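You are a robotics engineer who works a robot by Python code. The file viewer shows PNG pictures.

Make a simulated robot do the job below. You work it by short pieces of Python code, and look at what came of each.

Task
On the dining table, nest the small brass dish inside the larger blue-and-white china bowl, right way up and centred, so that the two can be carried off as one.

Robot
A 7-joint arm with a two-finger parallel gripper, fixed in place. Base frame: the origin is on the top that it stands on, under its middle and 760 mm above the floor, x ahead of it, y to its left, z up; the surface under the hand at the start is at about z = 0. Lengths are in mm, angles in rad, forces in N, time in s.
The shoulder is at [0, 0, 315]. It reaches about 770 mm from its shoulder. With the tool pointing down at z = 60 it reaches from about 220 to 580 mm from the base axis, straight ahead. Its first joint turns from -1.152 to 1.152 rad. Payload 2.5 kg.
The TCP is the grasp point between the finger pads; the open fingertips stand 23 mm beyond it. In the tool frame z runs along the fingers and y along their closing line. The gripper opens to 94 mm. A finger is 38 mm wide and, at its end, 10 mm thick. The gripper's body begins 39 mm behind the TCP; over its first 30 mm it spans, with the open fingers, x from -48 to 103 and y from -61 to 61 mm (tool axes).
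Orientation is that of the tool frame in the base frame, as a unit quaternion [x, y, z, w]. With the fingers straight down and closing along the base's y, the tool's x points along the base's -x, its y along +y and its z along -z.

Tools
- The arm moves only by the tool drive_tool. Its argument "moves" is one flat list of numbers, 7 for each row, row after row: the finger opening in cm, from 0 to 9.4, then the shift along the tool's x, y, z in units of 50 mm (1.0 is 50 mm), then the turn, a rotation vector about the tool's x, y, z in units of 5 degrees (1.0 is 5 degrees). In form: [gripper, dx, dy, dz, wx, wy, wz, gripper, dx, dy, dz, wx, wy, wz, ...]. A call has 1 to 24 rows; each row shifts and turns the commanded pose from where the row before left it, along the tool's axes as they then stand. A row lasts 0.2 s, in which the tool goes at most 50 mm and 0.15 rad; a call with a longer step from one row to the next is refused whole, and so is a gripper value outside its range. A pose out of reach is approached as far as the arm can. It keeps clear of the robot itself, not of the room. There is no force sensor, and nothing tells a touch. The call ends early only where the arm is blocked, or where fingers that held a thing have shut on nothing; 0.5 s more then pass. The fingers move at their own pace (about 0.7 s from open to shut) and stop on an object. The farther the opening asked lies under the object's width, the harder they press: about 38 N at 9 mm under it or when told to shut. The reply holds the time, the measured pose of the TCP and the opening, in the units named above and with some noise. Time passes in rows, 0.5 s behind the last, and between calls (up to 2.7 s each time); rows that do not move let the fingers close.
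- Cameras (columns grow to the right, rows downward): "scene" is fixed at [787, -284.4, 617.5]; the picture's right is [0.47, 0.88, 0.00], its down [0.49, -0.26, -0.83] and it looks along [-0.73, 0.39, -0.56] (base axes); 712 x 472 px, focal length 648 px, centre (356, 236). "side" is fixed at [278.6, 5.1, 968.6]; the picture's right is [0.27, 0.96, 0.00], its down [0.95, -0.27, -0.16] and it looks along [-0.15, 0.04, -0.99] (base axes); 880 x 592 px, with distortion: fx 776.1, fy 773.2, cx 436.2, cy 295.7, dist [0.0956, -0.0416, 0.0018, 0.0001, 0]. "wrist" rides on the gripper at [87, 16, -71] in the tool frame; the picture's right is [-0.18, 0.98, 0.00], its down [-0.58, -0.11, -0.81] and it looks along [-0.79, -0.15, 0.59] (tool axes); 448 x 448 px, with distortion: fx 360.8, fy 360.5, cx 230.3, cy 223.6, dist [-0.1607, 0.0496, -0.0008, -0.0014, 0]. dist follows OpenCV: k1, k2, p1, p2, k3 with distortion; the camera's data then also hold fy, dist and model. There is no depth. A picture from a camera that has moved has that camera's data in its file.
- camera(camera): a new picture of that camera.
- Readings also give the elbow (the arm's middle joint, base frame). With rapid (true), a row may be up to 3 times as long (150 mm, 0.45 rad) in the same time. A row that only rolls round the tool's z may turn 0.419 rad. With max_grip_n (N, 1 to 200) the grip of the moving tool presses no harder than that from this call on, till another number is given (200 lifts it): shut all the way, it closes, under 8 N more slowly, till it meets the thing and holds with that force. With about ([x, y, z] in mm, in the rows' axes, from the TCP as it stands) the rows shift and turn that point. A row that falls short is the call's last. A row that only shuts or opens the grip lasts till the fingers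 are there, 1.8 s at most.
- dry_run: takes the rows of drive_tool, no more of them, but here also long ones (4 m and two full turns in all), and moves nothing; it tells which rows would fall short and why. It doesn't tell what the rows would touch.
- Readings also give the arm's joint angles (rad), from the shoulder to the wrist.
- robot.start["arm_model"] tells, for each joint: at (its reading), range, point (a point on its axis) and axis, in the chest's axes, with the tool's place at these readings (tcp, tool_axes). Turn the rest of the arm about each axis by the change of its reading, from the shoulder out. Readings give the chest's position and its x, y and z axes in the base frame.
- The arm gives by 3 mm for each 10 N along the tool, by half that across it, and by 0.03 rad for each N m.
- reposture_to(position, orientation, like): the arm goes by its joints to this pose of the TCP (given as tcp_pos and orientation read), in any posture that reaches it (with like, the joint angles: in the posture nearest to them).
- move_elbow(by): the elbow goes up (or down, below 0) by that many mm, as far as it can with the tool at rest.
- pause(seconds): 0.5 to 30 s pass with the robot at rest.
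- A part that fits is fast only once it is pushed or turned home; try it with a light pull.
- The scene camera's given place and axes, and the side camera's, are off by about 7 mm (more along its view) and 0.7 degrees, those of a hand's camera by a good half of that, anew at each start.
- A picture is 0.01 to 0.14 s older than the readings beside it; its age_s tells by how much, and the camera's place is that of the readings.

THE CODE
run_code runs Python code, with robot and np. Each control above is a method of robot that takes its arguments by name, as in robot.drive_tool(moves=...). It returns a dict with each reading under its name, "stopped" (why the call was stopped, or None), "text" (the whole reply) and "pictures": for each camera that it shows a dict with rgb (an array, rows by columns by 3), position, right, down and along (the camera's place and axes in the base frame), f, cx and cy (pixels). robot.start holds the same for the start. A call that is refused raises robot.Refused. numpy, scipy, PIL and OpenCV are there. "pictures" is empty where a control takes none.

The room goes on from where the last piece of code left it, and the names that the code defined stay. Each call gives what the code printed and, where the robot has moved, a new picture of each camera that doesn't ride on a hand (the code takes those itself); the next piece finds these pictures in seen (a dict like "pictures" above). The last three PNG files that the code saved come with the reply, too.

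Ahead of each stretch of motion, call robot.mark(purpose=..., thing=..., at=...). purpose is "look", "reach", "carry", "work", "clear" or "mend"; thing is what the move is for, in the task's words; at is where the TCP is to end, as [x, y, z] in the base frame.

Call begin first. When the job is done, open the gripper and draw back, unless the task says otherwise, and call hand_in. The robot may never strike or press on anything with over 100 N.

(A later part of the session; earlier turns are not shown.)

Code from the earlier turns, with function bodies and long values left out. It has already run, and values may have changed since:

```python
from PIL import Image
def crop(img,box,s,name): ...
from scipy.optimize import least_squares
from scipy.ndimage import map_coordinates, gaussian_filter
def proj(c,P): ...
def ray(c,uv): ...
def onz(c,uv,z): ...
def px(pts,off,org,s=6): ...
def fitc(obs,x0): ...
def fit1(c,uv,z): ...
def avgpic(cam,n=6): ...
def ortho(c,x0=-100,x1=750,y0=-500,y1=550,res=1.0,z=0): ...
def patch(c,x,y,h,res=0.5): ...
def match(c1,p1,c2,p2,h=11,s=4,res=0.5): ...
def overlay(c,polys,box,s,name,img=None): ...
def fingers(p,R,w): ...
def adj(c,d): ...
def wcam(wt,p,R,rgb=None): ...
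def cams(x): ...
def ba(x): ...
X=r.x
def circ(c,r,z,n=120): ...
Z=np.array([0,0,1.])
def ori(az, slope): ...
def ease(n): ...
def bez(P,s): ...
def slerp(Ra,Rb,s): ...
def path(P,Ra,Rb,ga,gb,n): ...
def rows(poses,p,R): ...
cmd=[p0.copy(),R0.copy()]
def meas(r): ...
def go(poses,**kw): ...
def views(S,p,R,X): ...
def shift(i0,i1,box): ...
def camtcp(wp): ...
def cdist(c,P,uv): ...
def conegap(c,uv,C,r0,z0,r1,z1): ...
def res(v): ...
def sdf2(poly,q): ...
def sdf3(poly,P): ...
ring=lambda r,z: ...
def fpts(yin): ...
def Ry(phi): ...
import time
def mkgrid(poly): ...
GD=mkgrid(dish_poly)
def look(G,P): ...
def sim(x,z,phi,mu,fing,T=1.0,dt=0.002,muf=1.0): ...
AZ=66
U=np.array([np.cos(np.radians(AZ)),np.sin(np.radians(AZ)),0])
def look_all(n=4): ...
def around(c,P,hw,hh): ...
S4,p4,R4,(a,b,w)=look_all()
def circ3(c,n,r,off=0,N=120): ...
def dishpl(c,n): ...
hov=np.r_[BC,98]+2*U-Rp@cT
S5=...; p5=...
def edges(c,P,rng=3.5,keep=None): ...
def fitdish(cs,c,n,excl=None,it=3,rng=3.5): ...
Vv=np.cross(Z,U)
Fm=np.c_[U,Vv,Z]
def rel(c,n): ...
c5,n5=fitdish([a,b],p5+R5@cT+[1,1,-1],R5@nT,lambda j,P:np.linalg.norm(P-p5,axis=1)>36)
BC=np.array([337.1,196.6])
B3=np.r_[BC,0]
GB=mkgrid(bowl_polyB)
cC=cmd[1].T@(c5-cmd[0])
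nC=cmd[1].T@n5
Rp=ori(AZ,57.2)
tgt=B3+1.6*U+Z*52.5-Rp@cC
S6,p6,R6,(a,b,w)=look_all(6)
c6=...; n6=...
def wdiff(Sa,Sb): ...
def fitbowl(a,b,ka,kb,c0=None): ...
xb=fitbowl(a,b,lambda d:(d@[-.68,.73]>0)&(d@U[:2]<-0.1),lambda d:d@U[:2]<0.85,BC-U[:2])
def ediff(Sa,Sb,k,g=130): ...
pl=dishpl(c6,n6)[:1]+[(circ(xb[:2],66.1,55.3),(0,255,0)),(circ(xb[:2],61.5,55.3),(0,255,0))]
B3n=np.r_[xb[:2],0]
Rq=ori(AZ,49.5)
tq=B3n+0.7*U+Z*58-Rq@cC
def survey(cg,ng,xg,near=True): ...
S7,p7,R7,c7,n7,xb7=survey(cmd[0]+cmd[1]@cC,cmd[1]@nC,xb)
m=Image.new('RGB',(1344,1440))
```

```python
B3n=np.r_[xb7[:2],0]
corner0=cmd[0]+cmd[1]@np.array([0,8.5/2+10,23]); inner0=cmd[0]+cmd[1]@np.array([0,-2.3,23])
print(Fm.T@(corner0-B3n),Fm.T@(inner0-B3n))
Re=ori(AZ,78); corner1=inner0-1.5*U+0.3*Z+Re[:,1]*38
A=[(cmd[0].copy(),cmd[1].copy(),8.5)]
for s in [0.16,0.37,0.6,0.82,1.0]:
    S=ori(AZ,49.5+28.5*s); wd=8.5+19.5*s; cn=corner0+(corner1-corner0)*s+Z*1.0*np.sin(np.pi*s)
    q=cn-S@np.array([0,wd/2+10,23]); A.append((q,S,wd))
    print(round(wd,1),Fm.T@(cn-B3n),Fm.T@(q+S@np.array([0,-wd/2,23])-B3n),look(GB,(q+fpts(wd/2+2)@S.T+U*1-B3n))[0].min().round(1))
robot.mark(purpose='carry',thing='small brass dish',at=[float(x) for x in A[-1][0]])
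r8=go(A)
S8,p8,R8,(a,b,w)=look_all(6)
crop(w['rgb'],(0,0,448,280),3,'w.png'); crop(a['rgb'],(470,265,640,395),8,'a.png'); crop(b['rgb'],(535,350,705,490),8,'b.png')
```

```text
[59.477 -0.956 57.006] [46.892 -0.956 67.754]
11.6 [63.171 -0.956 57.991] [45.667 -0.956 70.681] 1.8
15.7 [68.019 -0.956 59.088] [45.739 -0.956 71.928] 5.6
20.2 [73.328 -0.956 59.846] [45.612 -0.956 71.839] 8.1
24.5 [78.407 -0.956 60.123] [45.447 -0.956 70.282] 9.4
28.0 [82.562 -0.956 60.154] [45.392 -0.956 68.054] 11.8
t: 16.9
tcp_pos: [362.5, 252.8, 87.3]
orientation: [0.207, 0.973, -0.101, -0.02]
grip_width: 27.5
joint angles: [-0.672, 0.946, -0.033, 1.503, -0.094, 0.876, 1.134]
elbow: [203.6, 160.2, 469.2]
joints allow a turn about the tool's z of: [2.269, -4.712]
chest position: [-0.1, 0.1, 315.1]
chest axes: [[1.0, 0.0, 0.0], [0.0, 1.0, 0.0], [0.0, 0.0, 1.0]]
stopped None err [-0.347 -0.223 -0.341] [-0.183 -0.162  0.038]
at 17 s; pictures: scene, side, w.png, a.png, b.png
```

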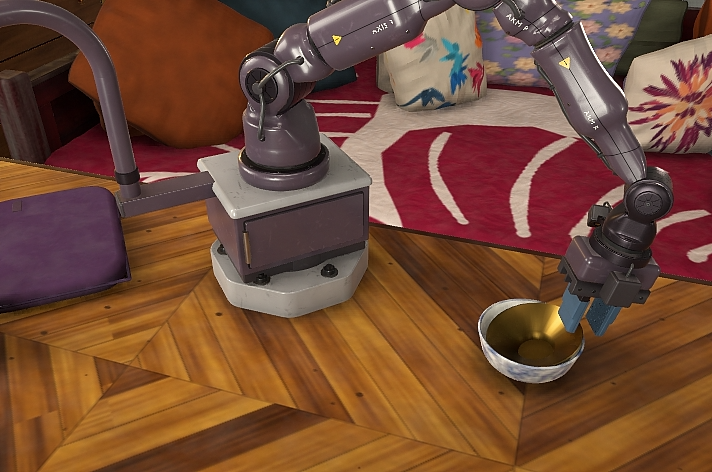

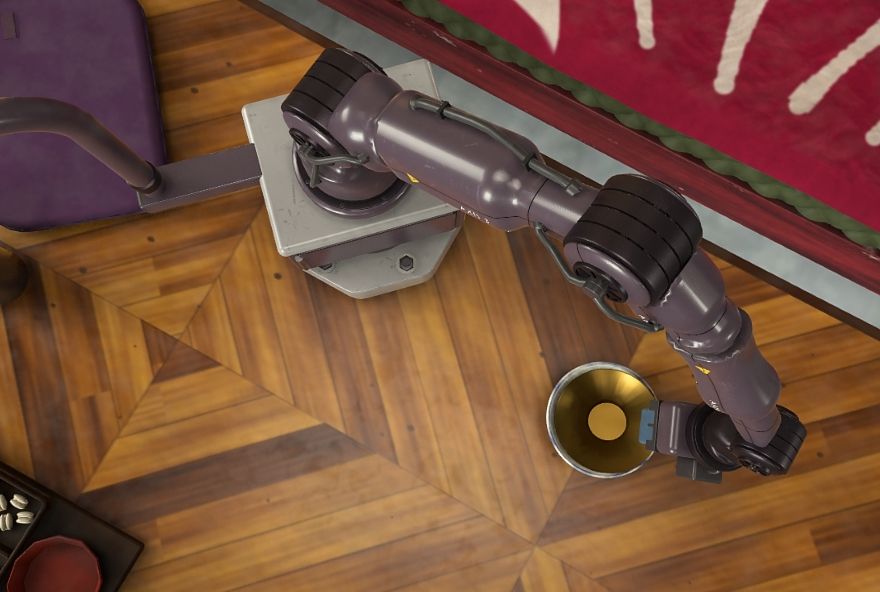

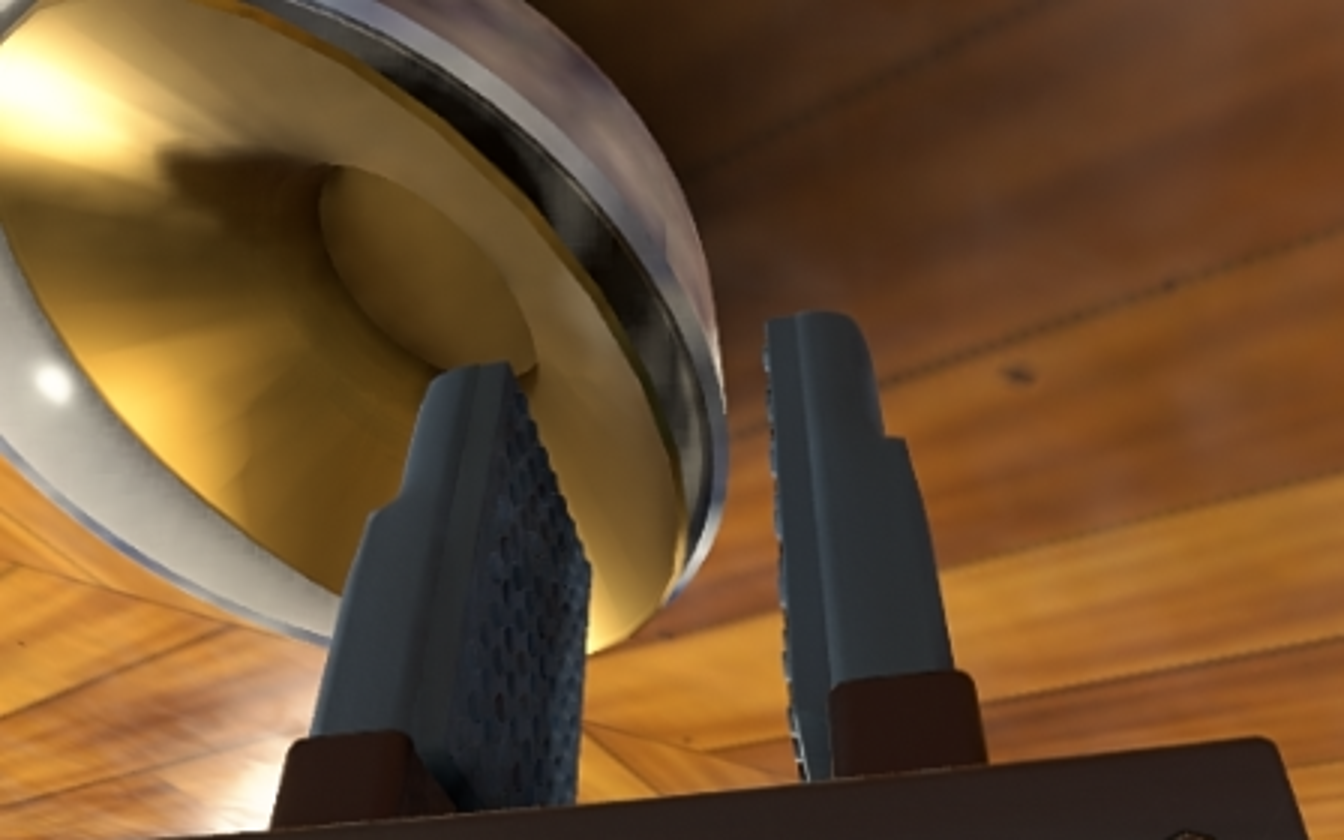

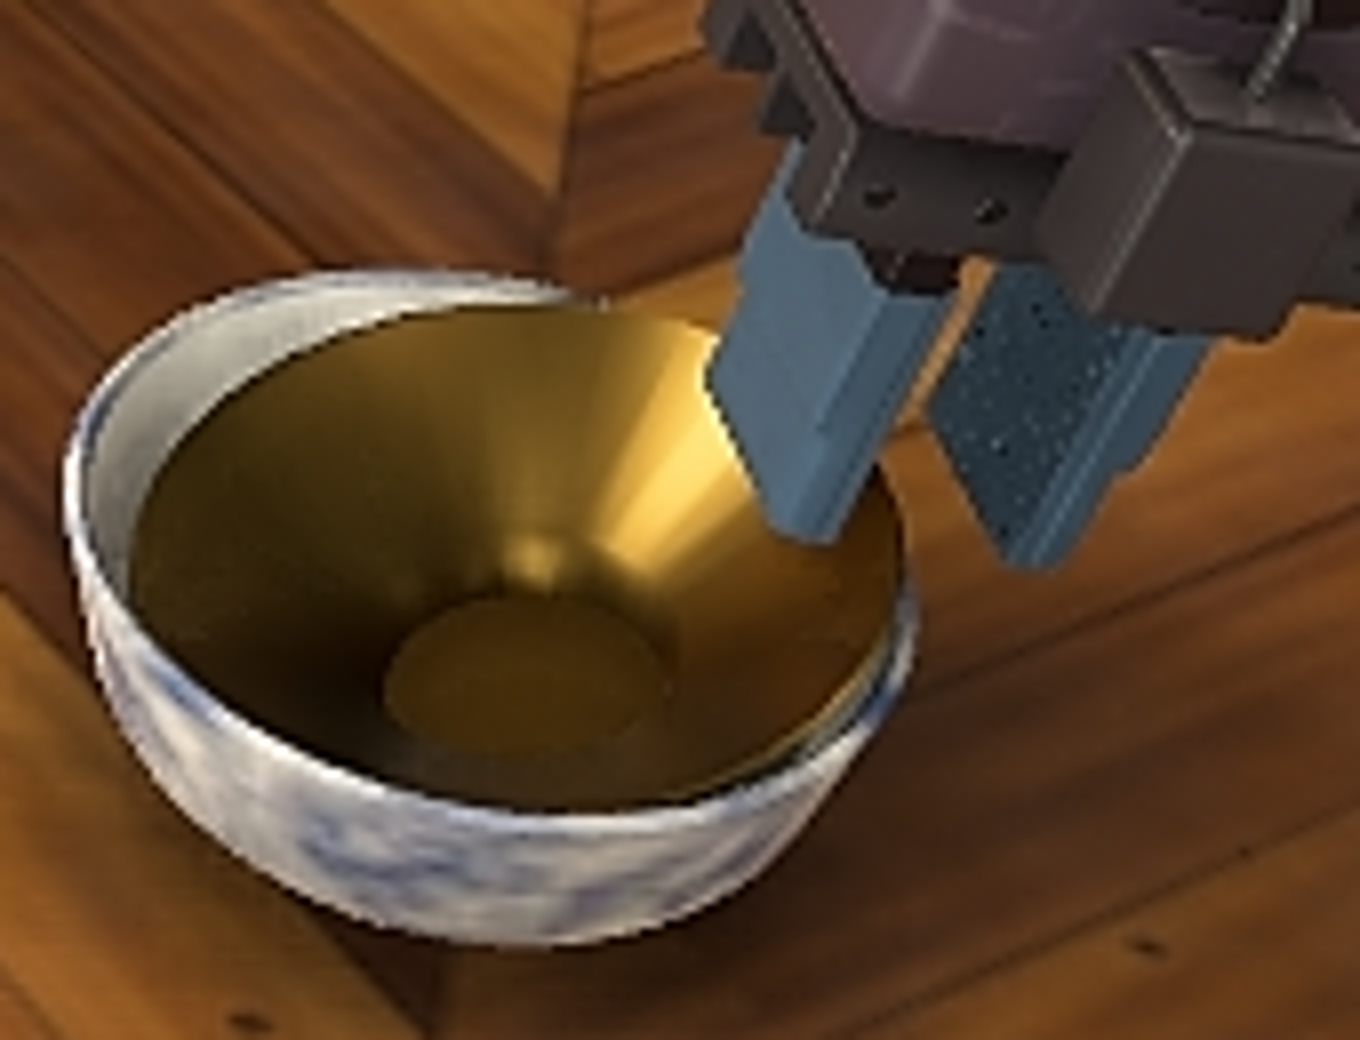

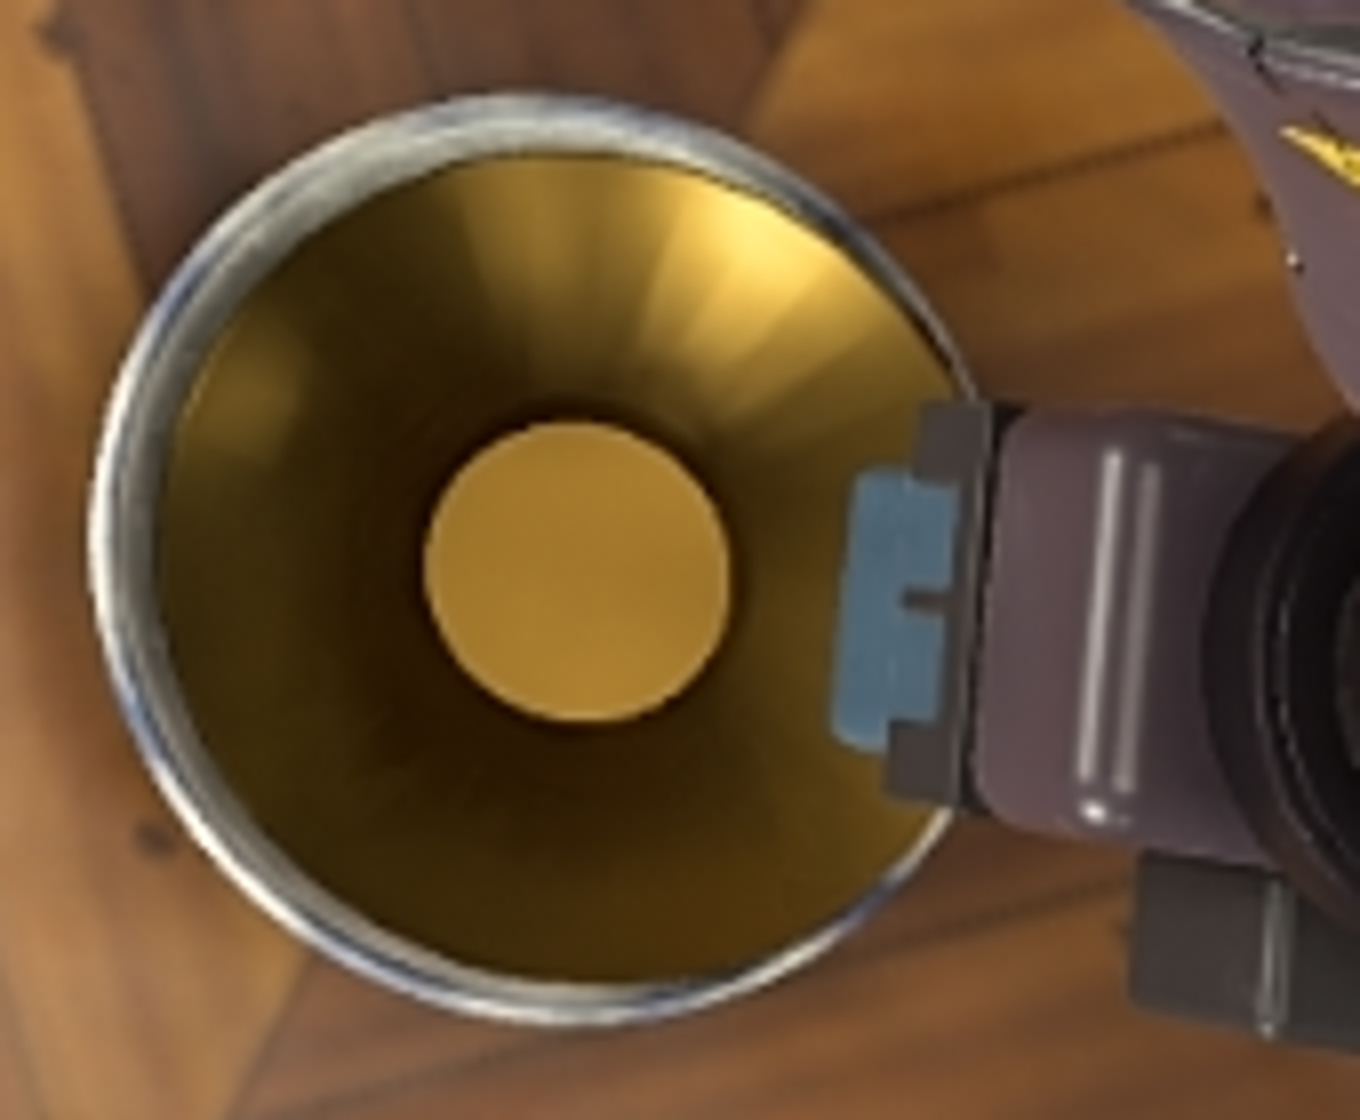

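```python
def tiltn(tu,tv=0): 
    n=Z-np.tan(np.radians(tu))*U-np.tan(np.radians(tv))*Vv; return n/np.linalg.norm(n)
xg=xb7.copy(); xg[:2]-=1.5*U[:2]
S8,p8,R8,c8,n8,xb8=survey(B3+Z*53-0.3*U,tiltn(15,-2),xg)
B3n=np.r_[xb8[:2],0]
print('inner tip',Fm.T@(p8+R8@np.array([0,-13.75,23])-B3n),'outer pad tip',Fm.T@(p8+R8@np.array([0,13.75,23])-B3n))
a,b,w=views(S8,p8,R8,X)
overlay(w,dishpl(c8,n8)[:1]+[(circ(xb8[:2],66.1,55.3),(0,255,0)),(circ(xb8[:2],61.7,55.3),(0,255,0)),(circ3(c8,n8,22,-30.6),(255,0,255))],(0,0,448,280),3,'w.png')
```

```text
fit [337.282 197.279  52.254  -0.127  -0.211  59.814  30.271] rms 0.62 [30, 30, 71, 40]
bowl [-3.331  0.775 55.307] [-0.111 -0.115] 20 76 0.14
rel to bowl (u,v,z) [ 4.025 -0.665 52.254] tilt u,v 13.7 -1.7
tcp err uvz [-0.732  1.033  0.275]
inner tip [46.491 -0.383 68.179] outer pad tip [73.421 -0.324 62.608]
at 17 s; pictures: a.png, b.png, w.png
```

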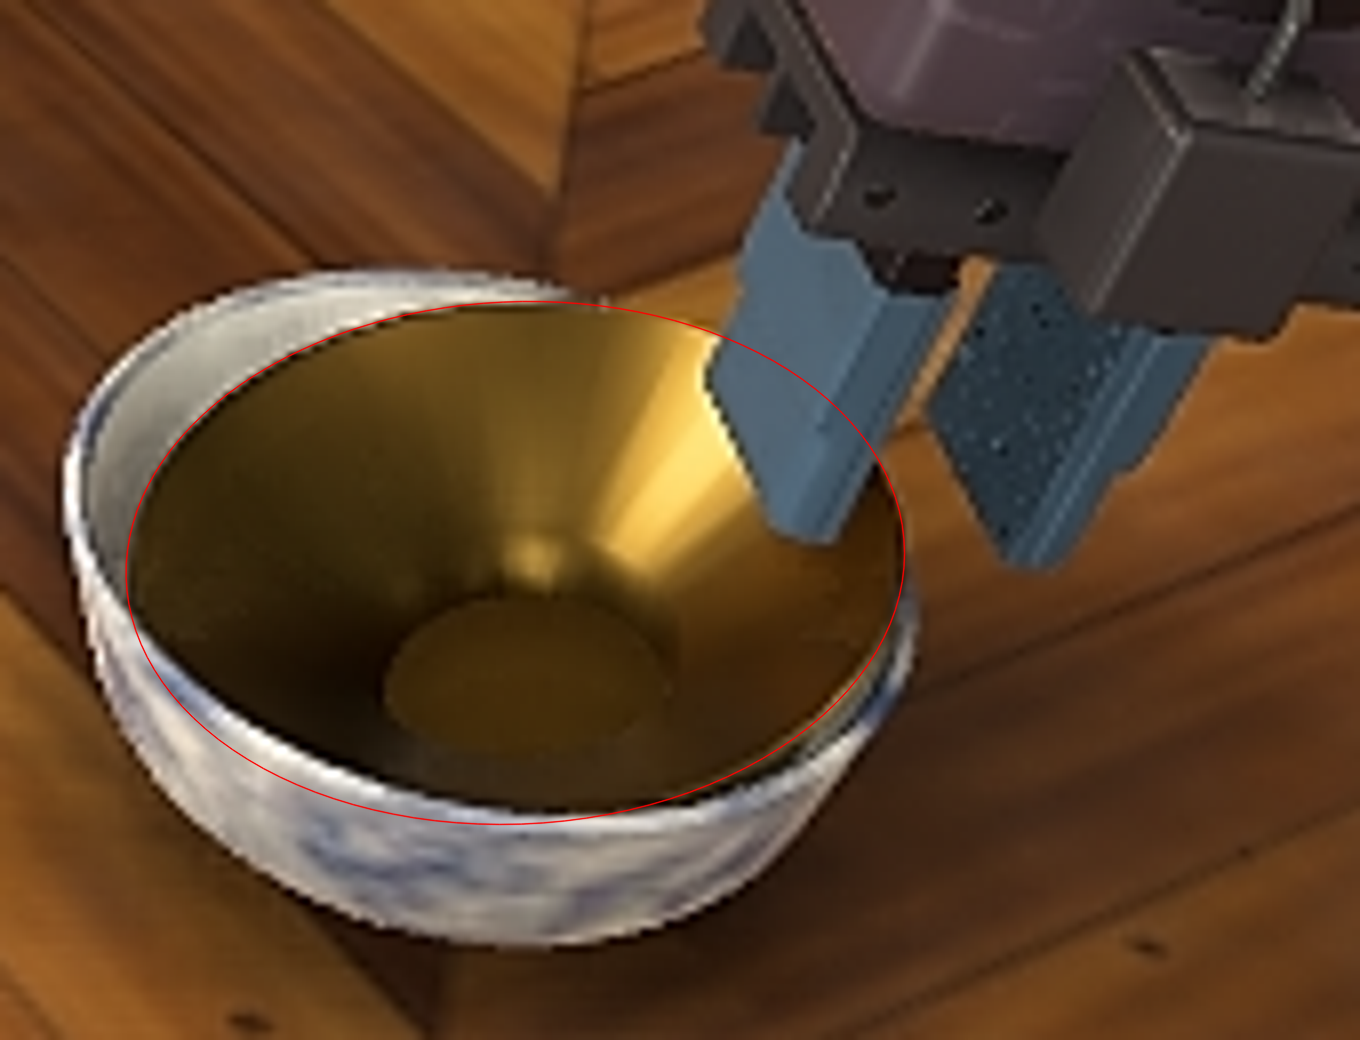

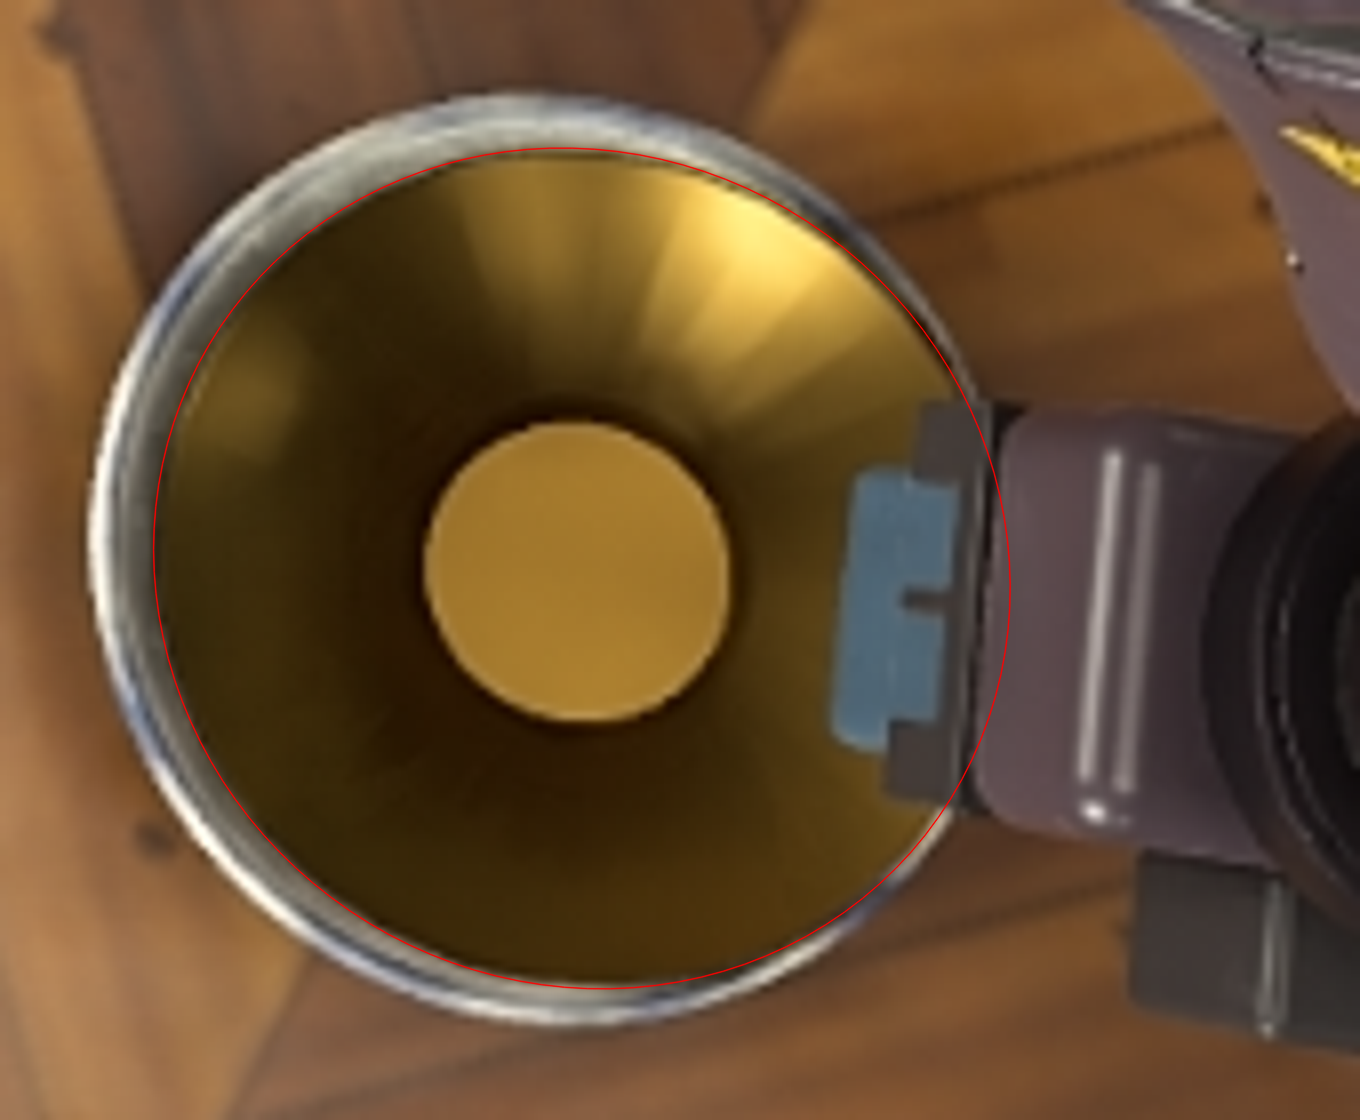

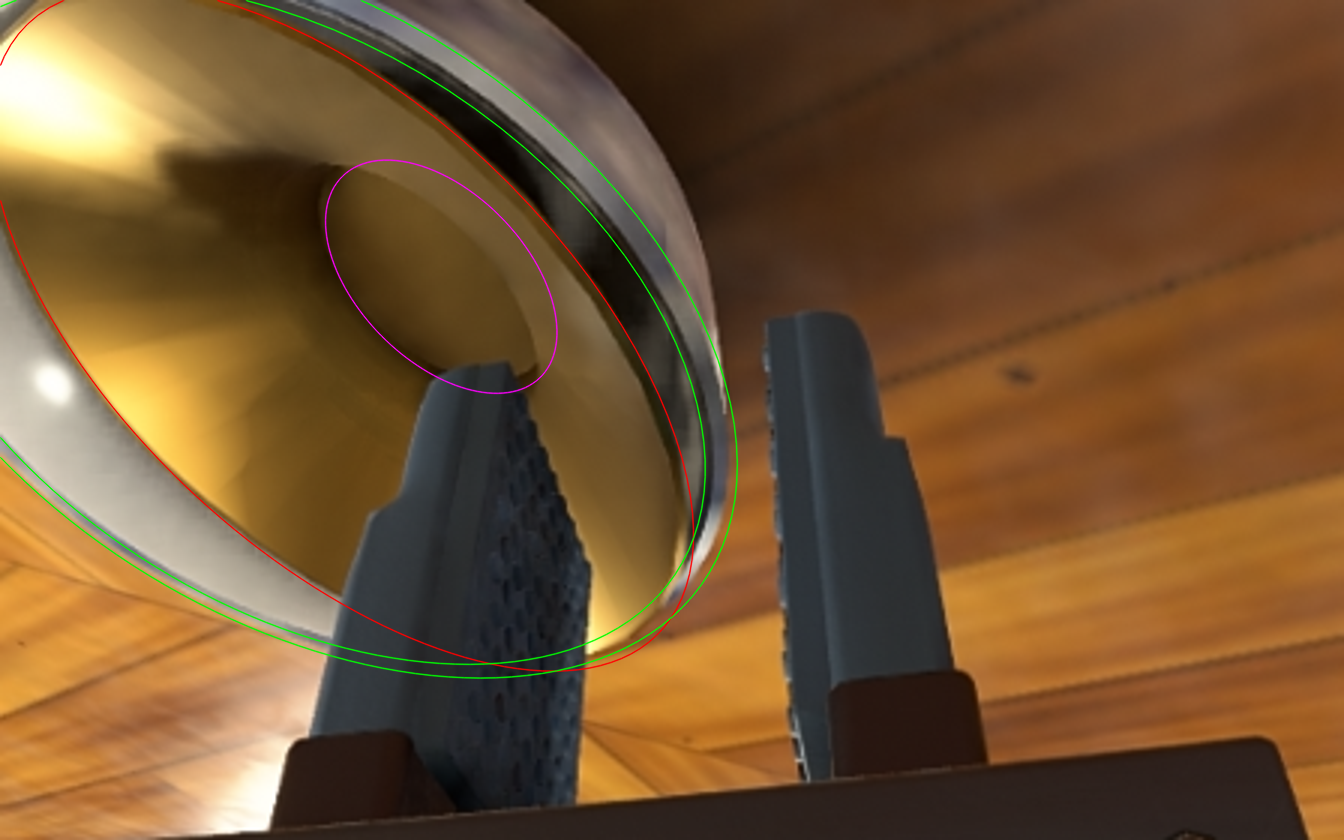

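```python
bowl_polyC=np.array([(0,6.5),(27,6.5),(45,19.6),(62.0,53.6),(62.2,55),(66.1,55),(63,40),(58.5,24),(50,15),(30,4),(30,0),(0,0)],float)
GC=mkgrid(bowl_polyC)
th2=np.linspace(0,np.pi,73); ring2=lambda r,z:np.c_[r*np.cos(th2),r*np.sin(th2),np.full(73,z)]
rD=ring2(60,34.3); rB=ring2(62.1,55); fD=ring2(25,0)[[0,72]]
Rm=lambda a:np.array([[np.cos(a),0,-np.sin(a)],[0,1,0],[np.sin(a),0,np.cos(a)]])
def sim2(x,z,phi,mu,fing,T,mut=0.5,muf=1.0,md=0.15,mb=0.22,dt=0.002,log=()):
    cd=np.array([0,0,16.]); cb=np.array([0,0,24.]); ph=np.radians(phi)
    c=np.array([x,0,z])+Rm(ph)@(cd-[0,0,34.4]); q=np.array([c[0],c[2],ph,0,24,0,0,0]); V=np.zeros(8)
    Mi=np.array([1/md,1/md,1/(md*900),1/mb,1/mb,1/(mb*1500),1/2.,1/2.]); Fmax=0; tipmax=0; out=[]; warm={}
    for k in range(int(T/dt)):
        c=np.array([q[0],0,q[1]]); R=Rm(q[2]); e=np.array([q[3],0,q[4]]); S=Rm(q[5]); cs=[]
        P=(np.vstack([rD,fD])-cd)@R.T+c; d,n=look(GC,(P-e)@S+cb)
        for s0,s1 in ((0,10),(10,22),(22,37),(37,55),(55,73),(73,75)):
            i=s0+d[s0:s1].argmin(); cs.append((P[i],S@n[i],d[i],mu,0,1,0*c))
        Q=(rB-cb)@S.T+e; d,n=look(GD,(Q-c)@R+cd); i=d.argmin(); cs.append((Q[i],-R@n[i],d[i],mu,0,1,0*c))
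        for sx in (-30,30):
            p=e+S@(np.array([sx,0,0])-cb); cs.append((p,Z,p[2],mut,1,None,0*c))
        F=fing(k*dt); vf=(fing(k*dt+dt)-F)/dt; F=F+[q[6],0,q[7]]; d,n=look(GD,(F-c)@R+cd)
        for i in range(len(F)): cs.append((F[i],-R@n[i],d[i],muf,0,2,vf[i]))
        V[1]-=9810*dt; V[4]-=9810*dt; V[6:]+=dt*Mi[6:]*(-3500*q[6:]-150*V[6:]); L=[]
        for ci,(p,n,d,m_,b1,b2,vb) in enumerate(cs):
            if d>0.8: warm.pop(ci,None); continue
            def J(a_):
                j=np.zeros(8)
                for bb,sg in ((b1,1),(b2,-1)):
                    if bb is None: continue
                    if bb==2: j[6:]=sg*a_[[0,2]]; continue
                    r=p-(c,e)[bb]; j[3*bb:3*bb+3]=sg*np.array([a_[0],a_[2],r[0]*a_[2]-r[2]*a_[0]])
                return j
            s=np.hypot(n[0],n[2])+1e-9; t1=np.array([-n[2],0,n[0]])/s; t2=np.cross(n,t1); Jn,J1,J2=J(n),J(t1),J(t2)
            lam=warm.get(ci,np.zeros(3))*0.95; warm[ci]=lam; V+=Mi*(Jn*lam[0]+J1*lam[1]+J2*lam[2])
            L.append([Jn,J1,J2,n@vb-(d/dt if d>0 else 0.1*d/dt),t1@vb,t2@vb,m_,lam,max(Jn@(Mi*Jn),3),max(J1@(Mi*J1),J2@(Mi*J2))])
        for it in range(12):
            for Jn,J1,J2,bn,b1,b2,m_,lam,wn,w_ in L:
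                l=max(0,lam[0]+(bn-Jn@V)/wn); V+=Mi*Jn*(l-lam[0]); lam[0]=l
                l1=lam[1]+(b1-J1@V)/w_; l2=lam[2]+(b2-J2@V)/w_; s=min(1,m_*l/((l1*l1+l2*l2)**.5+1e-12))
                V+=Mi*(J1*(l1*s-lam[1])+J2*(l2*s-lam[2])); lam[1]=l1*s; lam[2]=l2*s
        q=q+V*dt; Fmax=max(Fmax,3.5*np.hypot(*q[6:])); tipmax=max(tipmax,abs(q[5]))
        if k in [int(t/dt) for t in log] or k==int(T/dt)-1:
            rc=S.T@(c+R@([0,0,34.4]-cd)-e)+cb; out.append(np.round([rc[0],rc[2],np.degrees(q[2]-q[5])],1))
    return out,'F',round(Fmax,1),'tip',round(np.degrees(tipmax),1),'slide',round(q[3],1)
def stroke(pts,ts):
    pts=np.array(pts,float); return lambda t:np.array([[np.interp(t,ts,pts[:,0]),19,np.interp(t,ts,pts[:,1])]])
t0=time.time()
for mu in (0.15,0.25,0.4): print('free',mu,sim2(4,52.5,13.7,mu,stroke([(0,90),(0,90)],[0,1]),0.4))
for name,pts in [('down',[(47,60),(47,47),(47,70)]),('down-in',[(50,63),(44,44.5),(44,70)]),('inner',[(41,54),(34,38.5),(34,70)])]:
    for mu in (0.35,0.55,0.9): print(name,mu,*sim2(4,52.5,13.7,mu,stroke(pts,[0,0.7,0.9]),1.0,log=(0.35,0.7)),round(time.time()-t0))
```

```text
free 0.15 ([array([ 5.3, 50.3, 11.1])], 'F', 0, 'tip', np.float64(0.0), 'slide', np.float64(-0.0))
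free 0.25 ([array([ 5.3, 50.3, 11.1])], 'F', 0, 'tip', np.float64(0.0), 'slide', np.float64(-0.0))
free 0.4 ([array([ 5.2, 50.3, 11. ])], 'F', 0, 'tip', np.float64(0.0), 'slide', np.float64(-0.0))
down 0.35 [array([ 5.2, 50.3, 11. ]), array([ 4.8, 53.2,  4.3]), array([ 3.4, 50. ,  7.2])] F 3.0 tip 0.5 slide -0.0 1
down 0.55 [array([ 4.8, 50.2, 10.1]), array([ 4.5, 53. ,  4.4]), array([ 3.2, 49.9,  6.7])] F 3.5 tip 0.4 slide -0.0 1
down 0.9 [array([ 4.9, 50.2, 10.2]), array([ 4.6, 52.9,  4.7]), array([ 4.2, 50.1,  8.9])] F 3.6 tip 0.4 slide -0.0 2
down-in 0.35 [array([ 5.2, 50.3, 11. ]), array([ 4.4, 53.6,  3.1]), array([ 3.3, 50. ,  6.9])] F 4.8 tip 0.2 slide -0.0 2
down-in 0.55 [array([ 4.8, 50.2, 10.1]), array([ 4.1, 53.5,  2.8]), array([ 3.2, 49.9,  6.6])] F 4.9 tip 0.3 slide -0.0 3
down-in 0.9 [array([ 4.9, 50.2, 10.2]), array([ 4.2, 53.5,  3. ]), array([ 4.4, 50.2,  9.4])] F 4.3 tip 0.3 slide 0.0 3
inner 0.35 [array([ 5.2, 50.3, 11. ]), array([ 5.2, 50.3, 11. ]), array([ 5.2, 50.3, 11. ])] F 0 tip 0.0 slide -0.0 4
inner 0.55 [array([ 4.8, 50.2, 10.1]), array([ 4.8, 50.2, 10.1]), array([ 4.8, 50.2, 10.1])] F 0 tip 0.0 slide -0.0 4
inner 0.9 [array([ 4.9, 50.2, 10.2]), array([ 4.9, 50.2, 10.2]), array([ 4.9, 50.2, 10.2])] F 0 tip 0.0 slide 0.0 5
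at 17 s; pictures: none, as the robot has not moved
```

```python
import inspect
def setgeom(Rmouth):
    global GC,rB,GD,rD,rTop,rBo
    GC=mkgrid(np.array([(0,6.5),(27,6.5),(45,19),(Rmouth-0.1,19+2*(Rmouth-0.1-45)),(Rmouth,55.3),(66.1,55.3),(63,40),(58.5,24),(50,15),(30,4),(30,0),(0,0)],float))
    rB=ring2(Rmouth,55.3); rBo=np.vstack([rB,ring2(64,55.3),ring2(66.1,55.3)])
GD=mkgrid(np.array([(0,4),(22,4),(25.5,12.5),(58.7,35.4),(60,33.7),(27.5,11.0),(25,0),(0,0)],float)); rD=ring2(60,33.7); rTop=np.vstack([ring2(58.7,35.4),rD])
def boxsdf(P,o,Rf,y0,y1):
    L=(P-o)@Rf; lo=np.array([-19,y0,-40]); hi=np.array([19,y1,0]); C=np.clip(L,lo,hi); dv=L-C; d=np.linalg.norm(dv,axis=1); n=dv/(d[:,None]+1e-12)
    ins=d<1e-9; g_=np.c_[L-hi,lo-L]; j=g_.argmax(1); N=np.vstack([np.eye(3),-np.eye(3)])[j]
    d=np.where(ins,g_.max(1),d); n=np.where(ins[:,None],N,n); return d,n@Rf.T
def sim3(x,z,phi,mu,pts,ts,slope,ys,mut=0.5,muf=1.0,md=0.15,mb=0.22,dt=0.002):
    pts=np.array(pts,float); fing=lambda t:np.array([np.interp(t,ts,pts[:,0]),0,np.interp(t,ts,pts[:,1])]); Rf=ori(0,slope); T=ts[-1]+0.1
    cd=np.array([0,0,16.]); cb=np.array([0,0,24.]); ph=np.radians(phi)
    c=np.array([x,0,z])+Rm(ph)@(cd-[0,0,34.4]); q=np.array([c[0],c[2],ph,0,24,0,0,0]); V=np.zeros(8)
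    Mi=np.array([1/md,1/md,1/(md*900),1/mb,1/mb,1/(mb*1500),1/2.,1/2.]); Fmax=0; tipmax=0; out=[]; warm={}
    for k in range(int(T/dt)):
        c=np.array([q[0],0,q[1]]); R=Rm(q[2]); e=np.array([q[3],0,q[4]]); S=Rm(q[5]); cs=[]
        P=(np.vstack([rD,fD])-cd)@R.T+c; d,n=look(GC,(P-e)@S+cb)
        for s0,s1 in ((0,10),(10,22),(22,37),(37,55),(55,73),(73,75)):
            i=s0+d[s0:s1].argmin(); cs.append((P[i],S@n[i],d[i],mu,0,1,0*c))
        Q=(rB-cb)@S.T+e; d,n=look(GD,(Q-c)@R+cd); i=d.argmin(); cs.append((Q[i],-R@n[i],d[i],mu,0,1,0*c))
        for sx in (-30,30):
            p=e+S@(np.array([sx,0,0])-cb); cs.append((p,Z,p[2],mut,1,None,0*c))
        o=fing(k*dt); vf=(fing(k*dt+dt)-o)/dt; o=o+[q[6],0,q[7]]
        for y0,y1 in ys:
            F=o+np.array([[19,y0,0],[19,y1,0]])@Rf.T; d,n=look(GD,(F-c)@R+cd)
            for i in range(2): cs.append((F[i],-R@n[i],d[i],muf,0,2,vf))
            P=(rTop-cd)@R.T+c; d,n=boxsdf(P,o,Rf,y0,y1); i=d.argmin(); cs.append((P[i],n[i],d[i],muf,0,2,vf))
            P=(rBo-cb)@S.T+e; d,n=boxsdf(P,o,Rf,y0,y1); i=d.argmin(); cs.append((P[i],n[i],d[i],muf,1,2,vf))
        V[1]-=9810*dt; V[4]-=9810*dt; V[6:]+=dt*Mi[6:]*(-3500*q[6:]-150*V[6:]); L=[]
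        for ci,(p,n,d,m_,b1,b2,vb) in enumerate(cs):
            if d>0.8: warm.pop(ci,None); continue
            def J(a_):
                j=np.zeros(8)
                for bb,sg in ((b1,1),(b2,-1)):
                    if bb is None: continue
                    if bb==2: j[6:]=sg*a_[[0,2]]; continue
                    r=p-(c,e)[bb]; j[3*bb:3*bb+3]=sg*np.array([a_[0],a_[2],r[0]*a_[2]-r[2]*a_[0]])
                return j
            s=np.hypot(n[0],n[2])+1e-9; t1=np.array([-n[2],0,n[0]])/s; t2=np.cross(n,t1); Jn,J1,J2=J(n),J(t1),J(t2)
            lam=warm.get(ci,np.zeros(3))*0.95; warm[ci]=lam; V+=Mi*(Jn*lam[0]+J1*lam[1]+J2*lam[2])
            L.append([Jn,J1,J2,n@vb-(d/dt if d>0 else 0.1*d/dt),t1@vb,t2@vb,m_,lam,max(Jn@(Mi*Jn),3),max(J1@(Mi*J1),J2@(Mi*J2),1)])
        for it in range(12):
            for Jn,J1,J2,bn,b1,b2,m_,lam,wn,w_ in L:
                l=max(0,lam[0]+(bn-Jn@V)/wn); V+=Mi*Jn*(l-lam[0]); lam[0]=l
                l1=lam[1]+(b1-J1@V)/w_; l2=lam[2]+(b2-J2@V)/w_; s=min(1,m_*l/((l1*l1+l2*l2)**.5+1e-12))
                V+=Mi*(J1*(l1*s-lam[1])+J2*(l2*s-lam[2])); lam[1]=l1*s; lam[2]=l2*s
        q=q+V*dt; Fmax=max(Fmax,3.5*np.hypot(*q[6:])); tipmax=max(tipmax,abs(q[5]))
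        if k in [int(t/dt) for t in ts[1:-1]] or k==int(T/dt)-1:
            rc=S.T@(c+R@([0,0,34.4]-cd)-e)+cb; out.append(np.round([rc[0],rc[2],np.degrees(q[2]-q[5])],1).tolist())
    return f"{out} F {Fmax:.1f} tip {np.degrees(tipmax):.1f} slide {q[3]:.1f}"
for Rmo in (61.8,61.2,60.8):
    setgeom(Rmo); print(Rmo,[sim3(3.8,53,13.9,mu,[(0,90),(0,90)],[0,0.3],78,[(-10,0)]) for mu in (0.1,0.3,0.6)])
setgeom(61.2)
t0=time.time()
cases=[('wall',[(50,63),(50,54),(44,46),(44,70)],78,[(-10,0)]),
('rimtop',[(65,67),(65,57.5),(60,55.5),(60,70)],78,[(-10,0)]),
('rimcorner',[(59,68),(59,57.5),(55,52),(55,70)],78,[(-10,0)]),
('nearcorner',[(56,67),(56,56),(52,50),(52,70)],78,[(-10,0)]),
('peg',[(10,28),(10,25.5),(-1,23),(-1,60)],90,[(-10,10)])]
for name,pts,sl,ys in cases:
    for mu in (0.3,0.55,0.9): print(name,mu,sim3(4,52.5,13.7,mu,pts,[0,0.5,1.0,1.2],sl,ys))
print(time.time()-t0)
```

```text
61.8 ['[[4.7, 50.9, 12.2]] F 0.0 tip 0.0 slide 0.0', '[[4.7, 50.9, 12.2]] F 0.0 tip 0.0 slide 0.0', '[[4.6, 50.9, 12.1]] F 0.0 tip 0.0 slide -0.0']
61.2 ['[[4.1, 52.0, 13.4]] F 0.0 tip 0.0 slide -0.0', '[[4.0, 51.9, 12.5]] F 0.0 tip 0.0 slide 0.0', '[[4.2, 51.8, 12.8]] F 0.0 tip 0.0 slide 0.0']
60.8 ['[[3.3, 52.8, 12.2]] F 0.0 tip 0.0 slide -0.0', '[[3.8, 52.6, 13.7]] F 0.0 tip 0.0 slide 0.0', '[[3.9, 52.6, 13.7]] F 0.0 tip 0.0 slide 0.0']
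wall 0.3 [[3.7, 53.5, 7.4], [1.6, 51.3, 5.3], [1.6, 51.3, 5.2]] F 5.4 tip 0.2 slide -0.0
wall 0.55 [[4.0, 53.3, 8.1], [2.9, 55.1, 1.9], [2.7, 51.4, 8.4]] F 8.3 tip 0.0 slide 0.0
wall 0.9 [[4.0, 53.3, 8.1], [3.1, 55.0, 2.2], [3.3, 51.4, 10.3]] F 8.0 tip 0.0 slide 0.0
rimtop 0.3 [[2.0, 51.5, 6.3], [1.4, 51.2, 4.6], [1.3, 51.2, 4.4]] F 4.3 tip 0.1 slide -2.1
rimtop 0.55 [[3.4, 55.2, 2.3], [1.8, 51.1, 6.0], [1.9, 51.0, 6.3]] F 8.5 tip 0.0 slide -2.5
rimtop 0.9 [[3.7, 55.0, 2.5], [1.6, 51.1, 5.4], [1.7, 50.8, 5.6]] F 6.6 tip 0.1 slide -1.6
rimcorner 0.3 [[2.3, 54.7, 2.4], [0.8, 49.7, 1.5], [0.8, 49.7, 1.5]] F 3.7 tip 0.2 slide -0.9
rimcorner 0.55 [[3.3, 55.1, 2.2], [0.5, 49.7, 1.0], [0.5, 49.7, 1.0]] F 4.0 tip 0.1 slide -0.4
rimcorner 0.9 [[3.5, 55.1, 2.4], [1.2, 50.2, 3.0], [1.2, 50.0, 2.9]] F 9.1 tip 0.1 slide -0.7
nearcorner 0.3 [[2.8, 55.2, 1.8], [1.2, 50.1, 2.8], [1.2, 50.0, 2.8]] F 3.1 tip 0.3 slide 0.0
nearcorner 0.55 [[3.9, 55.2, 2.6], [0.9, 49.7, 1.7], [0.9, 49.7, 1.7]] F 5.5 tip 0.7 slide -0.0
nearcorner 0.9 [[3.9, 55.2, 2.7], [1.7, 56.1, -0.3], [0.9, 49.7, 1.8]] F 8.1 tip 1.6 slide -0.0
peg 0.3 [[4.2, 52.0, 13.4], [3.8, 51.8, 12.1], [3.8, 51.9, 12.1]] F 7.2 tip 0.0 slide -3.7
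peg 0.55 [[4.1, 52.0, 13.4], [4.0, 51.7, 12.7], [4.1, 51.7, 12.7]] F 6.1 tip 0.0 slide -4.5
peg 0.9 [[4.1, 52.0, 13.3], [4.2, 51.7, 13.1], [4.4, 51.7, 13.4]] F 5.6 tip 0.0 slide -4.8
10.692975521087646
at 17 s; pictures: none, as the robot has not moved
```

```python
def tipto(u,z,v=-0.3): return B3n+(u-0.6)*U+v*Vv+z*Z-cmd[1]@np.array([0,-13.9,23])
A=[(tipto(u,z),cmd[1].copy(),28) for u,z in [(50.5,68.6),(55,68.8),(57.5,67.3),(57.8,64),(57.7,60.3),(57.2,57),(55.8,54.3),(54.4,52.2),(53.6,51)]]
robot.mark(purpose='work',thing='small brass dish',at=[float(x) for x in A[-1][0]])
r9=go(A)
S9,p9,R9,c9,n9,xb9=survey(B3n+Z*51+1*U,tiltn(2,-1),xb8)
```

```text
t: 18.8
tcp_pos: [364.4, 260.3, 72.7]
orientation: [0.207, 0.973, -0.102, -0.02]
grip_width: 27.5
joint angles: [-0.681, 0.998, -0.033, 1.459, -0.093, 0.869, 1.143]
elbow: [207.8, 166.4, 456.4]
joints allow a turn about the tool's z of: [2.269, -4.712]
chest position: [-0.1, 0.1, 315.1]
chest axes: [[1.0, 0.0, 0.0], [0.0, 1.0, 0.0], [0.0, 0.0, 1.0]]
stopped None err [0.056 1.342 2.093] [-0.071 -0.185  0.04 ]
fit [335.496 194.346  49.607  -0.021  -0.012  59.845  29.751] rms 0.46 [22, 28, 76, 40]
bowl [-3.216  0.799 55.336] [-0.105 -0.06 ] 20 80 0.16
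rel to bowl (u,v,z) [ 0.504 -0.251 49.607] tilt u,v 1.1 -0.8
tcp err uvz [0.833 0.006 2.823]
at 19 s; pictures: scene, side, w.png, a.png, b.png
```

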